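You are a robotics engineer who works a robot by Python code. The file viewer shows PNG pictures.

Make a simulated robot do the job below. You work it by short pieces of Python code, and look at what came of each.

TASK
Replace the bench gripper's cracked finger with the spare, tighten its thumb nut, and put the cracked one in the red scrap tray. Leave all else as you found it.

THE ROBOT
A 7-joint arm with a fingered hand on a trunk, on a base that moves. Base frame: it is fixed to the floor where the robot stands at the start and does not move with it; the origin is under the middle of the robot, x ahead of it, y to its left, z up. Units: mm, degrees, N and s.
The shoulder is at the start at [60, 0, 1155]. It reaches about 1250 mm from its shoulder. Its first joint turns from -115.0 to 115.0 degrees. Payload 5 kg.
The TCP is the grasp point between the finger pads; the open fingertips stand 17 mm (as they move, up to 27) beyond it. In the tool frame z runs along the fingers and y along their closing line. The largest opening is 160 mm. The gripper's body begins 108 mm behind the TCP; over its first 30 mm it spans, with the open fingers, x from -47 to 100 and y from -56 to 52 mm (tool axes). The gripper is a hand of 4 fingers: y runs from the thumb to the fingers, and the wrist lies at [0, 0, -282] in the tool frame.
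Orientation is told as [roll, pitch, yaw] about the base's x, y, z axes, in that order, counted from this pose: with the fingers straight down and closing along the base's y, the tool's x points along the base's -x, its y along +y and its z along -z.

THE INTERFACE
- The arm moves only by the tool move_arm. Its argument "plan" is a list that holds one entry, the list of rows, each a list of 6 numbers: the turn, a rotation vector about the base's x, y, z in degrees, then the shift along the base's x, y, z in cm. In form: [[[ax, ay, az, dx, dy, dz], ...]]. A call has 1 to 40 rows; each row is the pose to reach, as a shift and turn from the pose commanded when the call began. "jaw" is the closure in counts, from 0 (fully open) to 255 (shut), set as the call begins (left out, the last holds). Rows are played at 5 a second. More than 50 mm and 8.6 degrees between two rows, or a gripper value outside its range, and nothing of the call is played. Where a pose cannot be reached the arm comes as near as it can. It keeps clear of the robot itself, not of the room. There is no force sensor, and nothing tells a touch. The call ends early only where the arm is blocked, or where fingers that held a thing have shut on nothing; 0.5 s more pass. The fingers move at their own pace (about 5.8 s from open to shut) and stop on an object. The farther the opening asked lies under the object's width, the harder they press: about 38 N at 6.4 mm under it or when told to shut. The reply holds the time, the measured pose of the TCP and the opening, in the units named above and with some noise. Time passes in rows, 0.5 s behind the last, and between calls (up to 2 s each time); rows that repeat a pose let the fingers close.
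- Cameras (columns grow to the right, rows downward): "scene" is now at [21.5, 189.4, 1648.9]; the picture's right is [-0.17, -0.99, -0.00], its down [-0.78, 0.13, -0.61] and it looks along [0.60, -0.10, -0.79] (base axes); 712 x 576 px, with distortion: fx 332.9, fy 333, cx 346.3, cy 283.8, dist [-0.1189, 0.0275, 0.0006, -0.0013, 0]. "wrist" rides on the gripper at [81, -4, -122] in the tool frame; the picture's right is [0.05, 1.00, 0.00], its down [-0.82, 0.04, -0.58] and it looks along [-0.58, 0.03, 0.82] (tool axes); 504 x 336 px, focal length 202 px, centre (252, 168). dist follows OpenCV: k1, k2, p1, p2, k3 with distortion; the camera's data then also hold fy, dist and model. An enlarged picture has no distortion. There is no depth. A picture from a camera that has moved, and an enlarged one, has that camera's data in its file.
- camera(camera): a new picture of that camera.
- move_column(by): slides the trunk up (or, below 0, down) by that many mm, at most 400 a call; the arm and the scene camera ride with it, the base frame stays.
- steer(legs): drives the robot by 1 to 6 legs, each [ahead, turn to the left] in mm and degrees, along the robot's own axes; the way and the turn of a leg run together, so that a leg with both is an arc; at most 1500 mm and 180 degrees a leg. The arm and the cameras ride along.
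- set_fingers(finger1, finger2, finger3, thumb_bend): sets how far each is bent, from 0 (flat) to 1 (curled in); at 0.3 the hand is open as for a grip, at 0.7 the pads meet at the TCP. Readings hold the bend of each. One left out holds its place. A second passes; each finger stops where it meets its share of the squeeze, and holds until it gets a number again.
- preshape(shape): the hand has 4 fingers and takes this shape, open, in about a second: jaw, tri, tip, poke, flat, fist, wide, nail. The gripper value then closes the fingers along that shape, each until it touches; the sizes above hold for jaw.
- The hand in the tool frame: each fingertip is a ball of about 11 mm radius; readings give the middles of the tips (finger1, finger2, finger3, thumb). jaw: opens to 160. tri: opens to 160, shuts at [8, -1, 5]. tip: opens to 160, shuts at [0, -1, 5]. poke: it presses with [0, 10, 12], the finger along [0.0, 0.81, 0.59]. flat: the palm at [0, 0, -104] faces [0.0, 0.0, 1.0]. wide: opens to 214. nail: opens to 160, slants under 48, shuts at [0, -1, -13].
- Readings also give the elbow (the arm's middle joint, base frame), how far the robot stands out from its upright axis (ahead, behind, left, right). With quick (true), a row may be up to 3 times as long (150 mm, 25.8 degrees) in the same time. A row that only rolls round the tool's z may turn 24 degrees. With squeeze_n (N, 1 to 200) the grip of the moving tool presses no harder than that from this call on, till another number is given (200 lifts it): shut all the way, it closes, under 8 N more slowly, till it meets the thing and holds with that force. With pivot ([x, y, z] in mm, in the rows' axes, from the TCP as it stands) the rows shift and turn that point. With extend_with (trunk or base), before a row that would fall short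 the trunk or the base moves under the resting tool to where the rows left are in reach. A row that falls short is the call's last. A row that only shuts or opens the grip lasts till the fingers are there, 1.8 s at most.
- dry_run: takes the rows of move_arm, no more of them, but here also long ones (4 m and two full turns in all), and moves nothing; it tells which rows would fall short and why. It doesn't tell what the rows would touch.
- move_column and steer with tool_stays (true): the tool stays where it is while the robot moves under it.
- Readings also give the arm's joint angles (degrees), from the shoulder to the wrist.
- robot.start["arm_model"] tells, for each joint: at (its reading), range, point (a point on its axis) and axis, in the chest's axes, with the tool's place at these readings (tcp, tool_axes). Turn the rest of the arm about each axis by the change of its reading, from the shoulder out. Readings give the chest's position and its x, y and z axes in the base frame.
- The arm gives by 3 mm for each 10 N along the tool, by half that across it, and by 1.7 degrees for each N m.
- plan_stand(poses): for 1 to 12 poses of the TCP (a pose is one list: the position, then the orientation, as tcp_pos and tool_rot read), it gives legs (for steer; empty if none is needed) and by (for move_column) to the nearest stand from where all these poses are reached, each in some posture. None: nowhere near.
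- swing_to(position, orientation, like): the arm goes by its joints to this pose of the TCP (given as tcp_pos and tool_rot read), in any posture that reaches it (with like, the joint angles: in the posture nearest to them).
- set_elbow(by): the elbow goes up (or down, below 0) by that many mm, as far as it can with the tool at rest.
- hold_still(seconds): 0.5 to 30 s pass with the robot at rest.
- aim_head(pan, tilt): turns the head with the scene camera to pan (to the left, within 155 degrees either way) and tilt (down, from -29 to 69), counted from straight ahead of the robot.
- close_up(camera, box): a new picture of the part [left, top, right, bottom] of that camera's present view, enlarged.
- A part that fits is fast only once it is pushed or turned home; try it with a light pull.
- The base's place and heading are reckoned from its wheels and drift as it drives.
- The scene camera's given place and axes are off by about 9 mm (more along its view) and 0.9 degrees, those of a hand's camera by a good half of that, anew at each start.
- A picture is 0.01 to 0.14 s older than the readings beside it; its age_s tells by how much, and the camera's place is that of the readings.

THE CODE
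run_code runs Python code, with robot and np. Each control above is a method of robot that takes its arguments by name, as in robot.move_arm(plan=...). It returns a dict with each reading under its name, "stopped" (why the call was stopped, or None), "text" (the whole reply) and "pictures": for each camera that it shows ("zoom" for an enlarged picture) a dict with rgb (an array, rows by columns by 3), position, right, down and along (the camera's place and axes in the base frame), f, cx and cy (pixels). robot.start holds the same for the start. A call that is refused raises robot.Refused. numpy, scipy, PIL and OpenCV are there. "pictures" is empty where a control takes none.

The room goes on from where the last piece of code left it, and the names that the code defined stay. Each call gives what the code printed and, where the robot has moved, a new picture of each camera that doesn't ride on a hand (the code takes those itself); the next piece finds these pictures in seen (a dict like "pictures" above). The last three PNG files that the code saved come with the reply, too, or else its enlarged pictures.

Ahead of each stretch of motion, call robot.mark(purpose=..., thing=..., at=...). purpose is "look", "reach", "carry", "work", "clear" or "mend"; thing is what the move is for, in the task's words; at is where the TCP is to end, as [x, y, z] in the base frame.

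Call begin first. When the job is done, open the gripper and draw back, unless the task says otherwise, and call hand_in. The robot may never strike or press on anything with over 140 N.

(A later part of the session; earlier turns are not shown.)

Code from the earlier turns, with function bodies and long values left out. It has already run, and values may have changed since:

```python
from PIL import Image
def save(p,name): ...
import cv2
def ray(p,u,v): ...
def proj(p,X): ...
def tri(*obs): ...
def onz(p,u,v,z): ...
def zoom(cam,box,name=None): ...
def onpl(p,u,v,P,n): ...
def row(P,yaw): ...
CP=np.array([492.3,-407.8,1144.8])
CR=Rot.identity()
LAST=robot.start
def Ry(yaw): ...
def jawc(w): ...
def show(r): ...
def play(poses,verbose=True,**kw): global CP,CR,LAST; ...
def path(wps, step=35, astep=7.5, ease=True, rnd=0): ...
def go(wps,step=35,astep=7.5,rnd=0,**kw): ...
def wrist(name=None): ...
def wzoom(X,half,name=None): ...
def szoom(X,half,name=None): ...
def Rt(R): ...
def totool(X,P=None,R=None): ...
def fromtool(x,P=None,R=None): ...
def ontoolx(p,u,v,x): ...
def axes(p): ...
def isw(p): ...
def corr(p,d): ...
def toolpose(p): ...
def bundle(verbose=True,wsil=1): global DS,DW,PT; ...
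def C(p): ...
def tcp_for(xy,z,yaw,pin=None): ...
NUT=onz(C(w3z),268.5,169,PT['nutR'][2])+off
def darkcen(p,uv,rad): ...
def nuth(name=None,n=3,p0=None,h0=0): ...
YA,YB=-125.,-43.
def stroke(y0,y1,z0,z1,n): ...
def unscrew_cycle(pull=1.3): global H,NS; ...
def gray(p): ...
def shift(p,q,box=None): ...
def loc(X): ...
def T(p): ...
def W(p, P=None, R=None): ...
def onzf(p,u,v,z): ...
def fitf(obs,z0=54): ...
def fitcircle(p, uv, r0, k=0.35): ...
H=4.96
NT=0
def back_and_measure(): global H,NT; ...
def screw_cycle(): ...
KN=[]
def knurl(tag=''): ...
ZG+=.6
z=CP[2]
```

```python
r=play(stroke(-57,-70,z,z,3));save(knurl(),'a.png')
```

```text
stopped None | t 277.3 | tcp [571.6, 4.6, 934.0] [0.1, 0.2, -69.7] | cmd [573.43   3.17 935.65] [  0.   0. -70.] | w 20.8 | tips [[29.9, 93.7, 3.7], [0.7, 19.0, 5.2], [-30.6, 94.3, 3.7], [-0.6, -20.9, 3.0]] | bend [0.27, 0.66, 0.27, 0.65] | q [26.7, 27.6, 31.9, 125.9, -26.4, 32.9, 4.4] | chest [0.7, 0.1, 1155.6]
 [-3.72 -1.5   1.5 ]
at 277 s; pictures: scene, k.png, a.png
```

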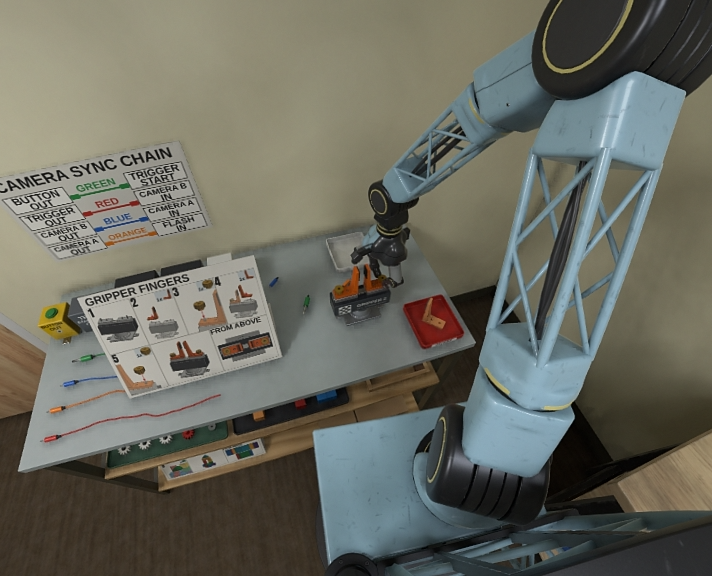

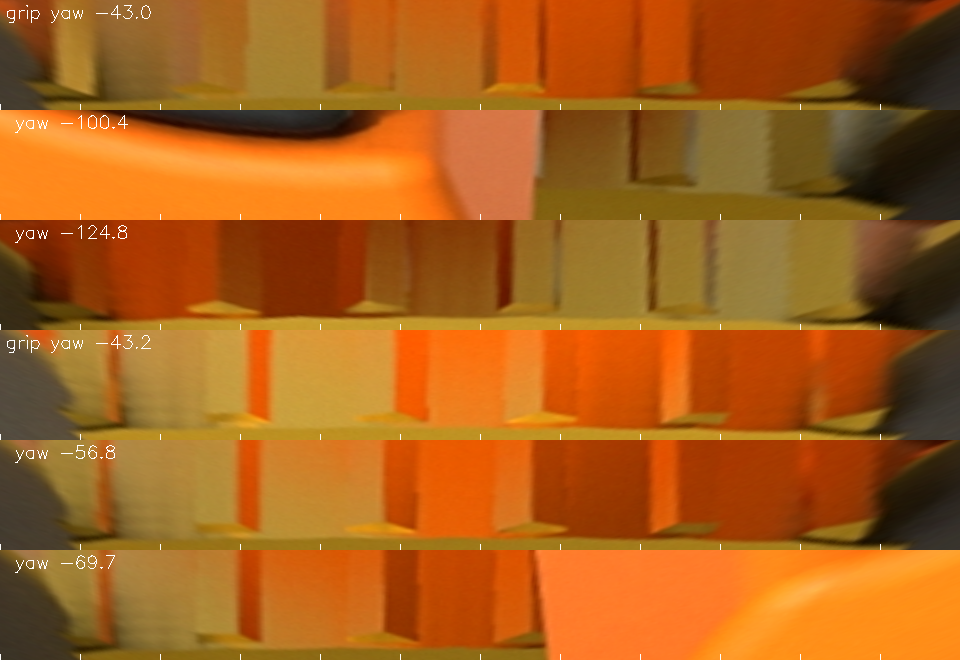

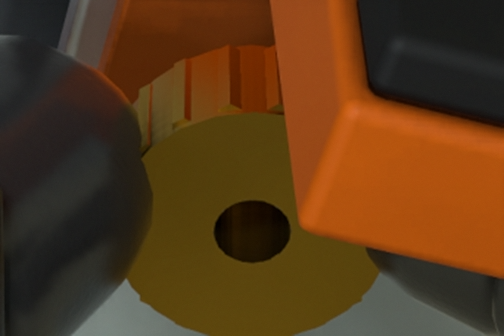

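```python
r=play(stroke(-70,-101,z,z-.05,6));save(knurl(),'a.png')
```

```text
stopped None | t 279.1 | tcp [572.7, 2.1, 932.8] [0.2, 0.1, -100.8] | cmd [573.48   2.53 935.6 ] [   0.    0. -101.] | w 20.8 | tips [[30.1, 91.9, 4.7], [0.7, 19.0, 5.2], [-30.3, 91.6, 4.6], [-0.6, -20.9, 3.0]] | bend [0.29, 0.66, 0.29, 0.65] | q [21.1, 26.1, 24.9, 125.9, -20.6, 31.6, 30.1] | chest [0.7, -0.1, 1155.6]
 [-3.51 -1.    1.5 ]
at 279 s; pictures: scene, k.png, a.png
```

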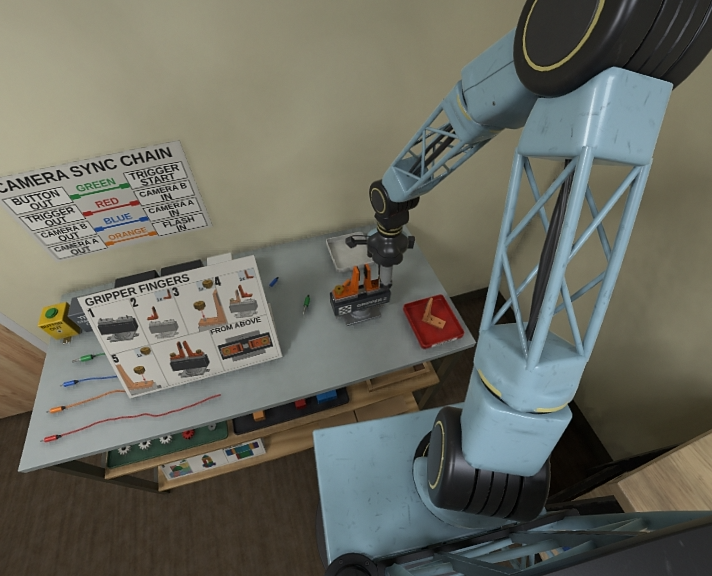

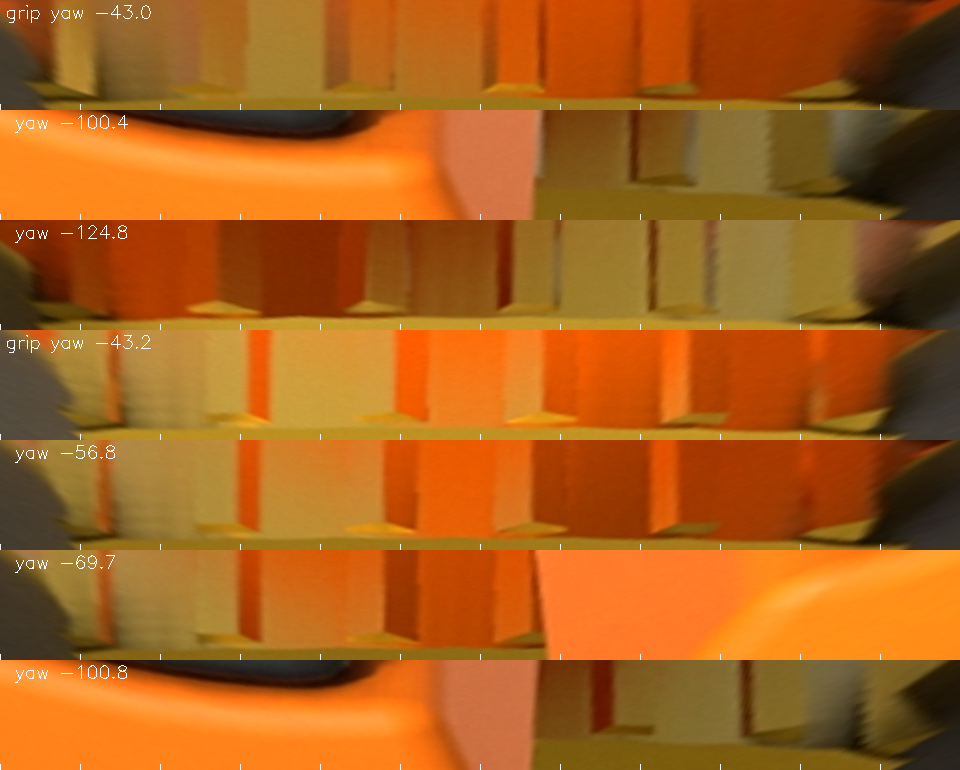

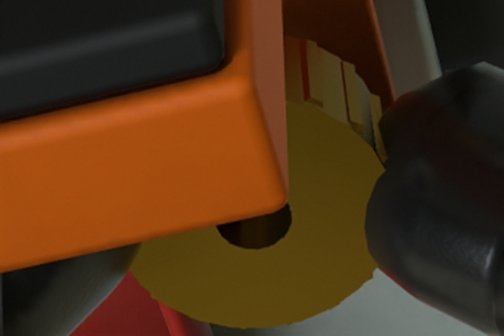

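```python
r=play(stroke(-101,-113,z-.05,z-.05,3));save(knurl(),'a.png')
```

```text
stopped None | t 280.1 | tcp [572.8, 1.8, 932.8] [0.1, 0.2, -112.6] | cmd [573.4    2.29 935.6 ] [   0.    0. -113.] | w 20.6 | tips [[30.6, 95.5, 5.3], [0.7, 19.0, 5.2], [-29.6, 94.5, 5.4], [-0.6, -20.9, 3.0]] | bend [0.27, 0.67, 0.28, 0.65] | q [18.6, 25.6, 21.8, 125.8, -17.7, 31.2, 39.2] | chest [1.0, 0.1, 1155.5]
 [-1.92 -1.56  1.5 ]
at 280 s; pictures: scene, k.png, a.png
```

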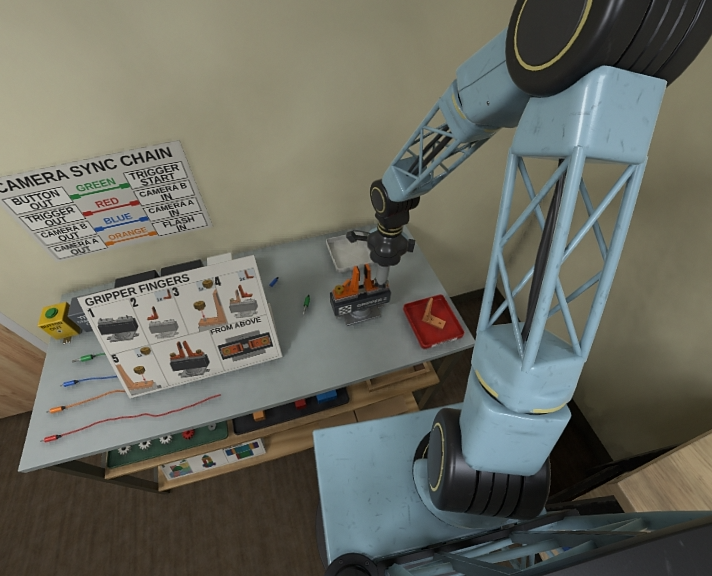

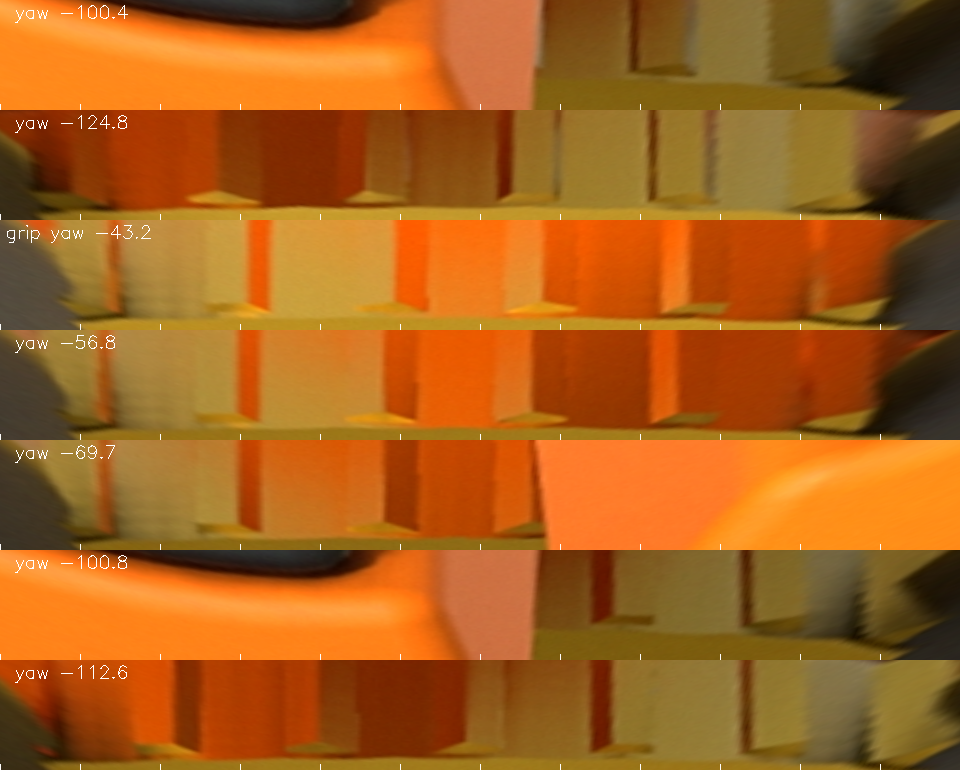

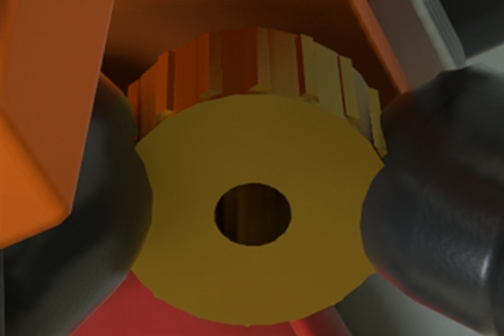

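```python
r=play(stroke(-113,-125,z-.05,z-.05,3));save(knurl(),'a.png')
```

```text
stopped None | t 281.6 | tcp [573.5, 2.4, 935.4] [-0.1, 0.2, -124.8] | cmd [573.28   2.07 935.6 ] [   0.    0. -125.] | w 20.6 | tips [[30.6, 95.5, 5.3], [0.7, 19.0, 5.2], [-29.6, 94.5, 5.4], [-0.6, -20.9, 3.0]] | bend [0.27, 0.67, 0.28, 0.65] | q [15.8, 25.2, 18.5, 125.8, -14.9, 31.0, 48.7] | chest [0.9, -0.1, 1155.5]
 [-1.42 -1.64  1.5 ]
at 282 s; pictures: scene, k.png, a.png
```

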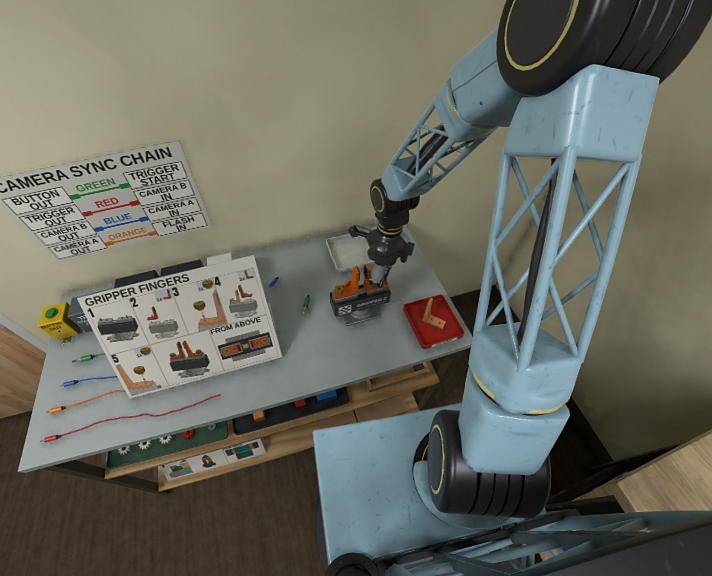

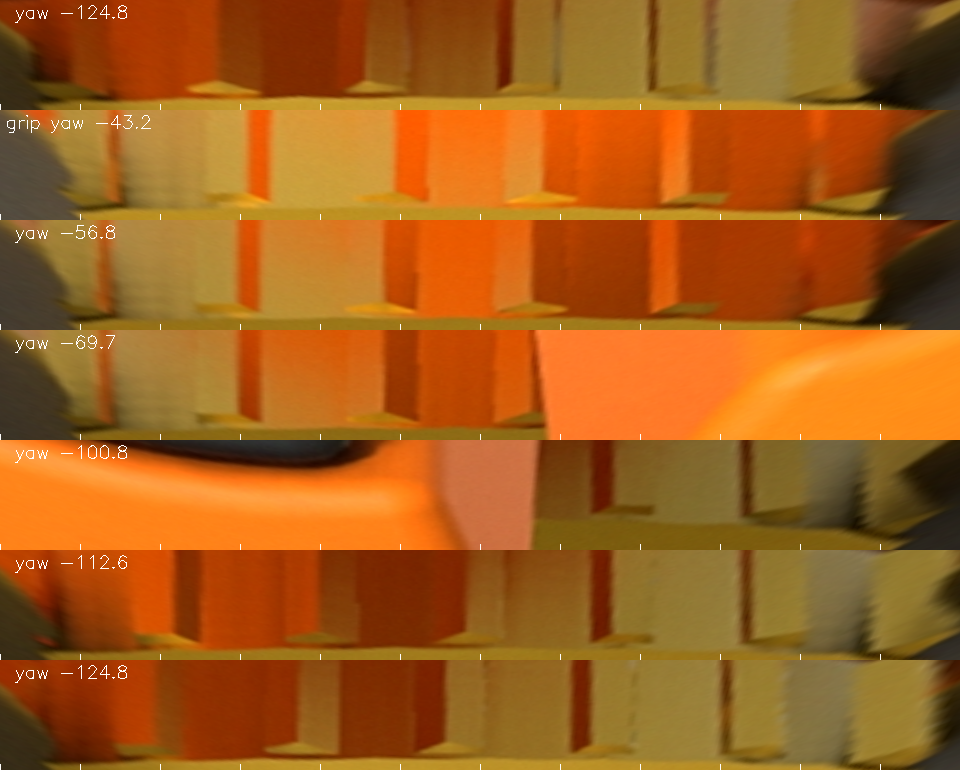

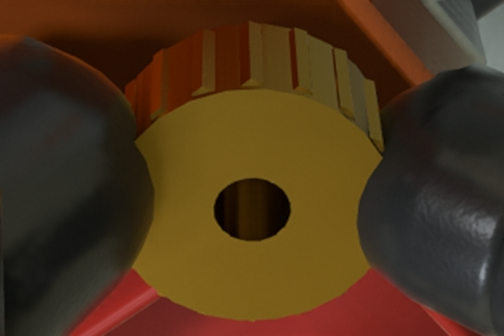

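```python
robot.mark(purpose='work',thing='thumb nut (tighten)',at=tcp_for(NUT,ZG,-70).tolist())
back_and_measure()
r=play([(CP.copy(),CR)],jaw=jawc(12),squeeze_n=38);knurl('grip')
z=CP[2]
r=play(stroke(YB,-58,z,z,3));save(knurl(),'a.png')
```

```text
23 t 284.8 H -0.05 dh -0.07 lat 0.23 | end of stroke 20.6 [573.5, 2.4, 935.4] [-0.1, 0.2, -124.8]
stopped None | t 286.1 | tcp [572.2, 3.9, 932.7] [0.0, -0.2, -42.9] | cmd [573.12   3.64 935.64] [  0.   0. -43.] | w 20.0 | tips [[30.3, 111.9, -5.0], [-0.1, 17.8, 4.5], [-30.0, 108.2, -1.5], [-0.7, -22.2, 2.8]] | bend [0.12, 0.67, 0.15, 0.65] | q [31.8, 29.2, 38.1, 125.9, -32.1, 34.5, -17.1] | chest [0.6, -0.2, 1155.8]
grip [-2.69 -2.07  1.5 ]
stopped None | t 287.2 | tcp [571.7, 4.6, 934.5] [-0.1, 0.0, -57.8] | cmd [573.32   3.39 935.64] [  0.   0. -58.] | w 19.9 | tips [[30.3, 94.5, 4.2], [-0.1, 17.8, 4.5], [-30.0, 103.1, 2.4], [-0.7, -22.2, 2.8]] | bend [0.27, 0.67, 0.19, 0.65] | q [29.7, 28.6, 35.7, 125.7, -29.8, 34.2, -4.1] | chest [0.6, -0.0, 1155.5]
 [-4.39 -2.32  1.5 ]
at 287 s; pictures: scene, k.png, a.png
```

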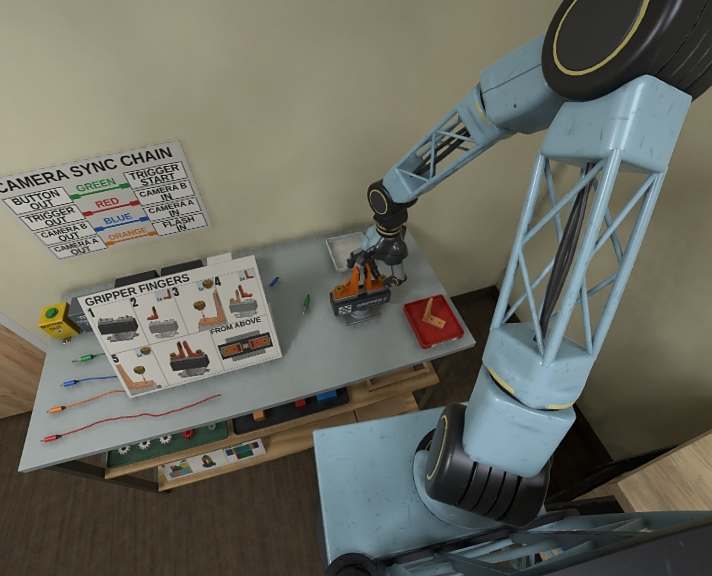

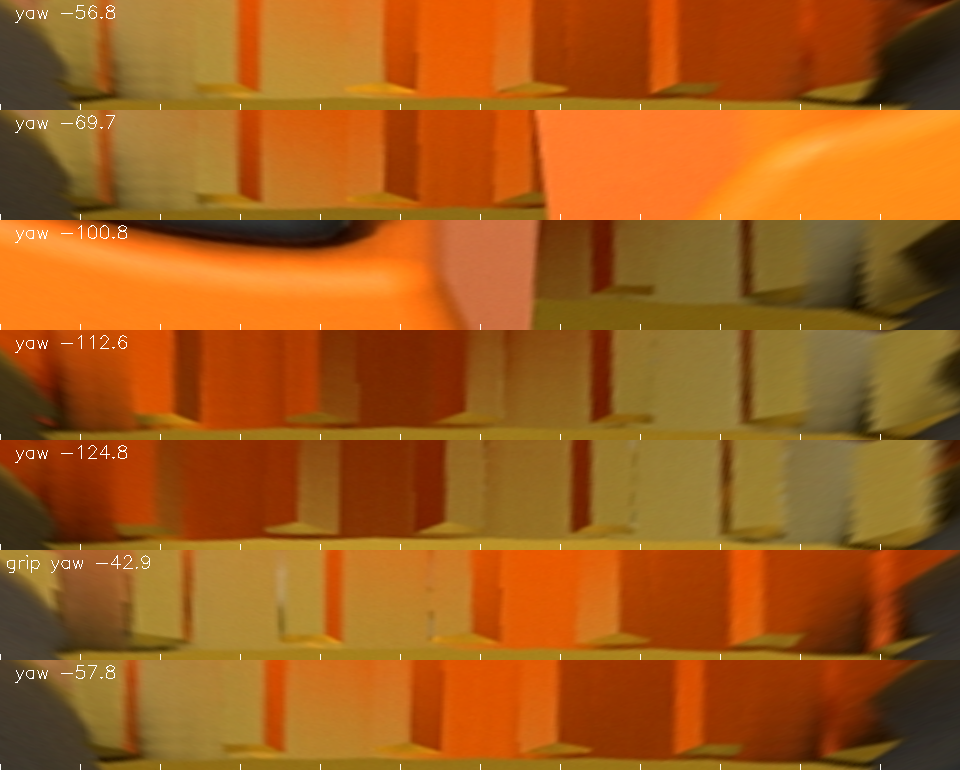

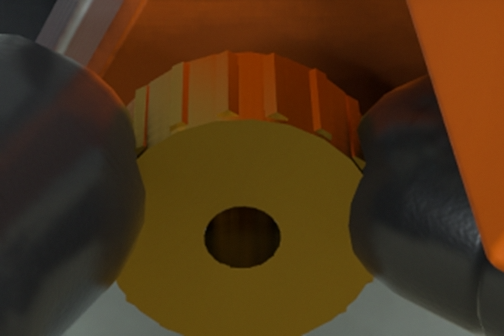

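```python
r=play(stroke(-58,-70,z,z,3));save(knurl(),'a.png')
```

```text
stopped None | t 288.2 | tcp [571.5, 5.9, 934.4] [0.0, 0.1, -69.6] | cmd [573.43   3.17 935.64] [  0.   0. -70.] | w 19.9 | tips [[30.3, 94.5, 4.2], [-0.1, 17.8, 4.5], [-30.0, 103.1, 2.4], [0.3, -20.9, 3.0]] | bend [0.27, 0.67, 0.19, 0.65] | q [27.4, 27.7, 32.8, 125.8, -26.9, 33.2, 4.9] | chest [0.5, 0.1, 1155.5]
 [-5.08 -2.    1.5 ]
at 288 s; pictures: scene, k.png, a.png
```

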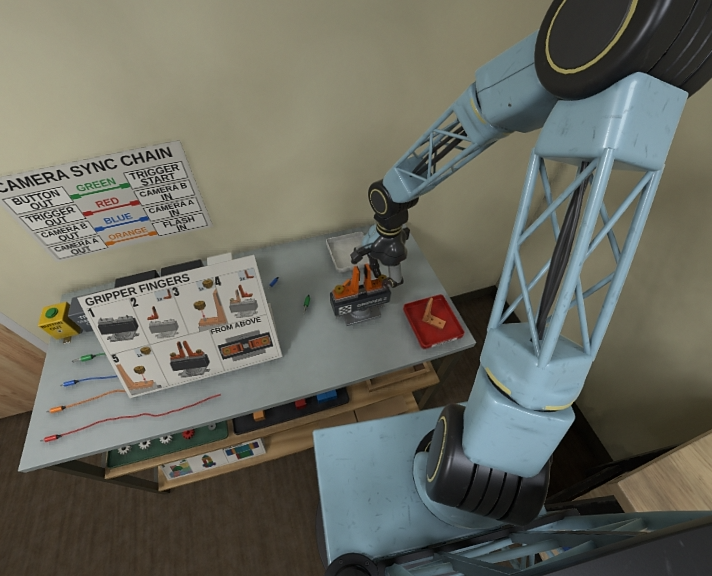

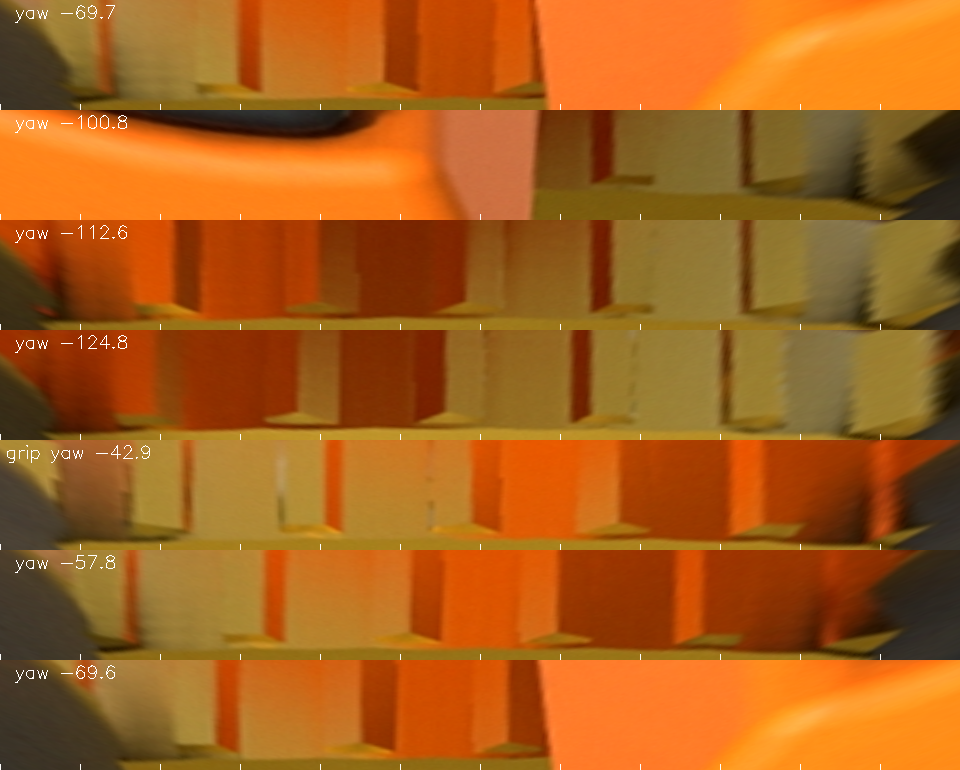

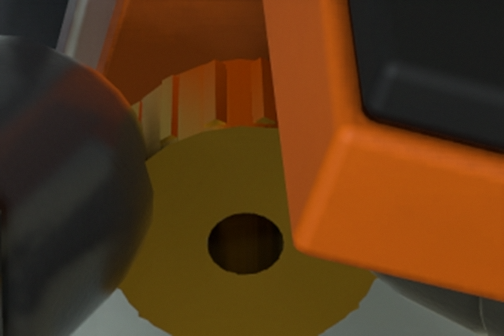

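```python
r=play(stroke(-70,-108,z,z,6));save(knurl(),'b.png')
r=play(stroke(-108,-118,z,z,2));save(knurl(),'a.png')
```

```text
stopped None | t 289.8 | tcp [573.6, 5.1, 935.0] [0.2, 0.4, -107.7] | cmd [573.44   2.39 935.64] [   0.    0. -108.] | w 19.3 | tips [[30.3, 94.5, 4.2], [-0.1, 17.8, 4.5], [-30.0, 103.1, 2.4], [0.3, -20.9, 3.0]] | bend [0.27, 0.67, 0.19, 0.65] | q [18.9, 25.6, 22.5, 125.8, -18.1, 31.1, 34.8] | chest [0.4, 0.7, 1155.4]
 [-5.   -1.92  1.5 ]
stopped None | t 290.7 | tcp [575.3, 7.7, 934.8] [0.0, 0.5, -117.5] | cmd [573.36   2.2  935.64] [   0.    0. -118.] | w 19.4 | tips [[30.3, 94.5, 4.2], [-0.1, 17.8, 4.5], [-30.0, 103.1, 2.4], [0.3, -20.9, 3.0]] | bend [0.27, 0.67, 0.19, 0.65] | q [16.7, 25.4, 19.9, 125.6, -15.6, 31.0, 42.4] | chest [0.6, 0.6, 1155.4]
 [-6.34 -1.63  1.5 ]
at 291 s; pictures: scene, b.png, k.png, a.png
```

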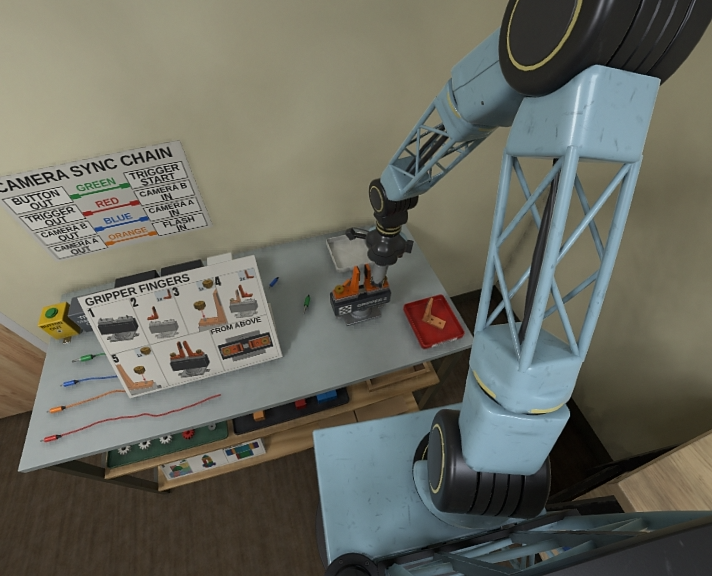

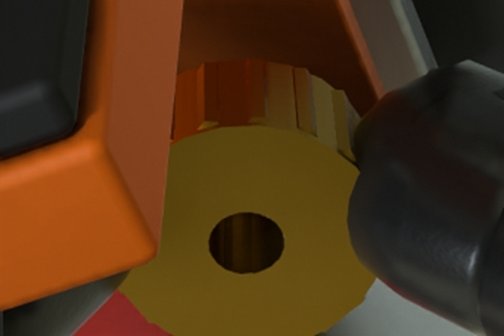

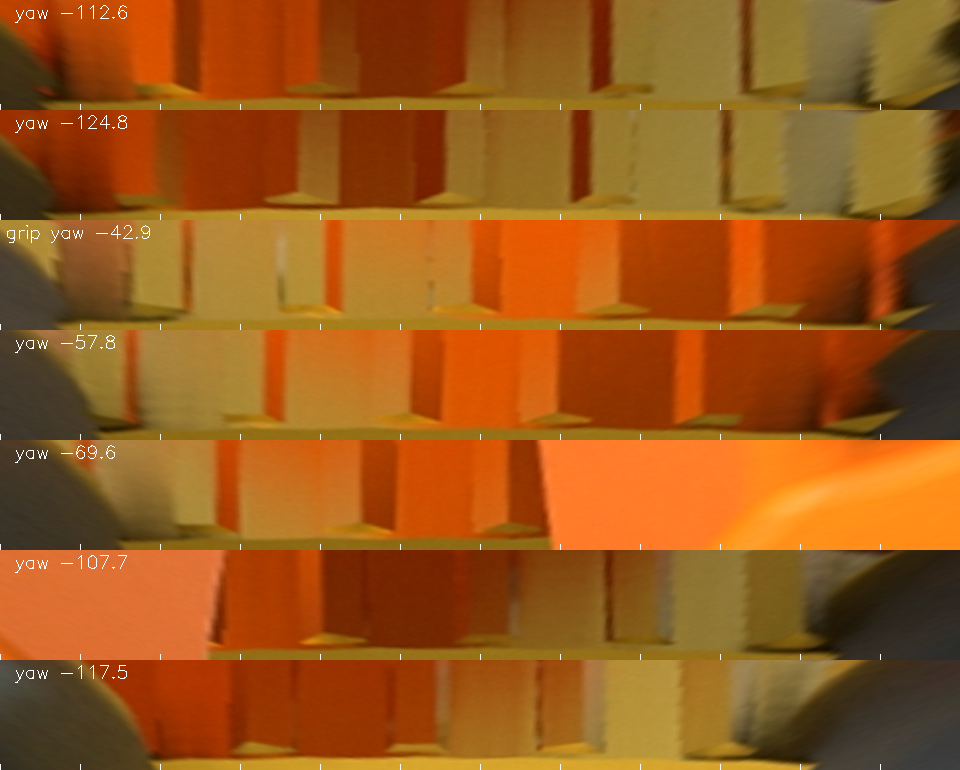

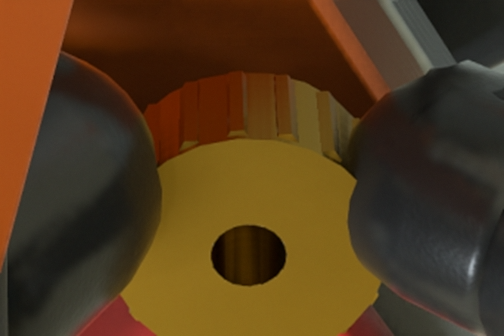

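```python
robot.mark(purpose='clear',thing='thumb nut',at=[540,-130,1130])
p0=CP.copy()
r=play([(p0,CR),(p0+[0,-1,8],CR),(p0+[0,-5,35],CR),(p0+[0,-12,70],CR),(p0+[-2,-22,100],CR)],jaw=jawc(42))
wf=wzoom(PT['dowR']+[0,0,10],63,'a.png')
r=go([([540,-130,1130],-100)],step=25,jaw=0,squeeze_n=200)
print(nuth('b.png',1));sf=zoom('scene',[290,215,480,365],'c.png')
```

```text
stopped None | t 293.2 | tcp [570.3, -17.4, 1035.6] [0.0, 0.3, -118.0] | cmd [ 571.36  -19.8  1035.64] [   0.    0. -118.] | w 43.7 | tips [[30.1, 124.8, -14.7], [0.5, 32.1, 5.6], [-29.0, 124.3, -15.2], [-0.1, -33.8, 4.2]] | bend [0.02, 0.59, 0.02, 0.59] | q [22.5, 15.5, 22.8, 122.9, -8.3, 43.0, 33.8] | chest [-1.0, -0.4, 1153.3]
stopped None | t 295.0 | tcp [537.7, -129.7, 1129.4] [0.2, 0.1, -99.9] | cmd [ 540. -130. 1130.] [   0.    0. -100.] | w 141.2 | tips [[30.1, 124.8, -14.7], [-0.3, 84.7, 7.3], [-29.0, 124.3, -15.2], [-0.4, -84.6, 4.0]] | bend [0.02, 0.33, 0.02, 0.36] | q [35.2, 6.6, 21.4, 119.7, -3.0, 54.0, -2.3] | chest [-1.1, -0.6, 1153.4]
[-0.21  0.19]
at 295 s; pictures: scene, a.png, b.png, c.png
```

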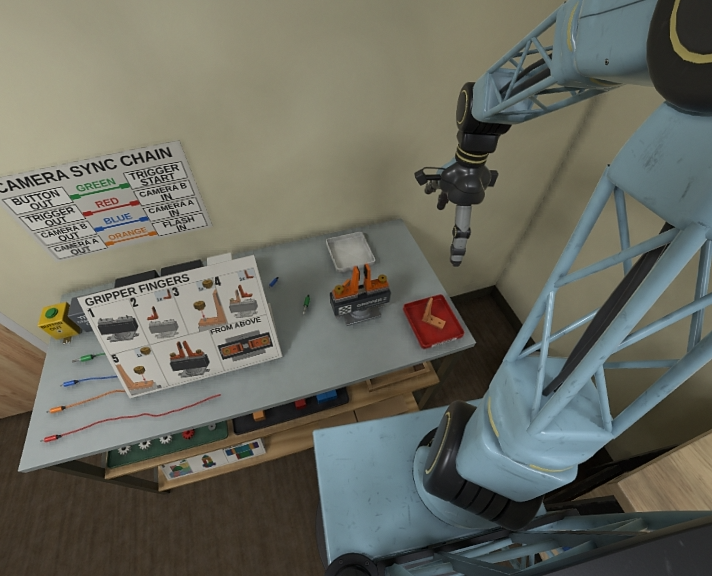

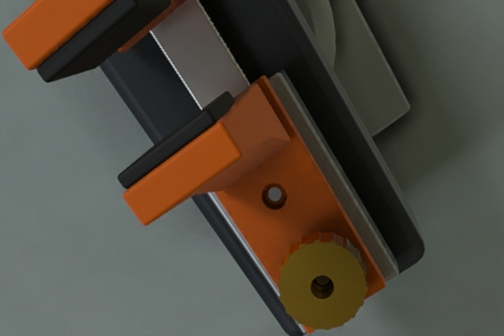

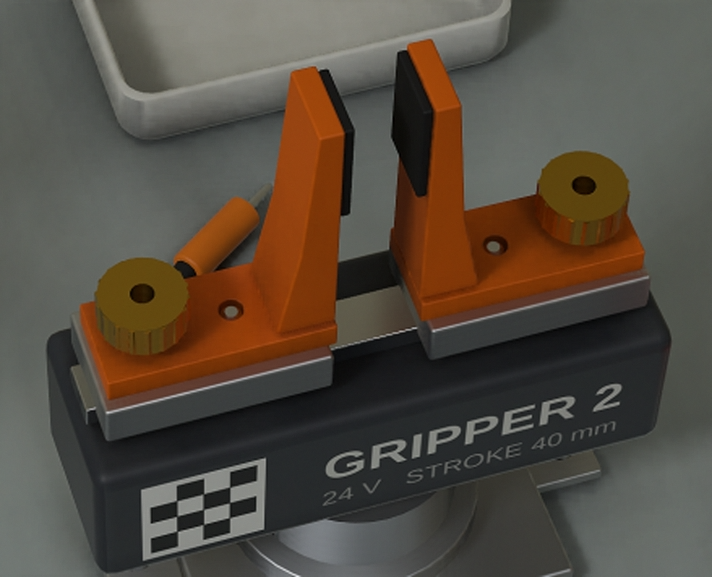

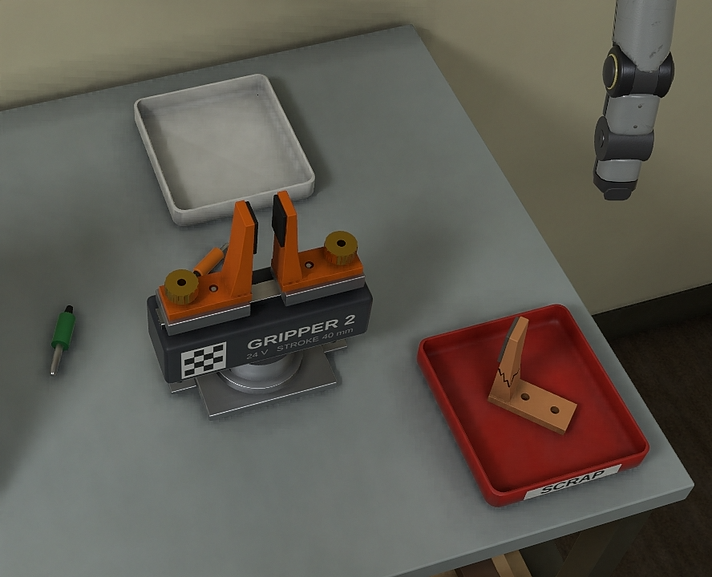

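Request:
hand_in()

```text
Handed in.
```

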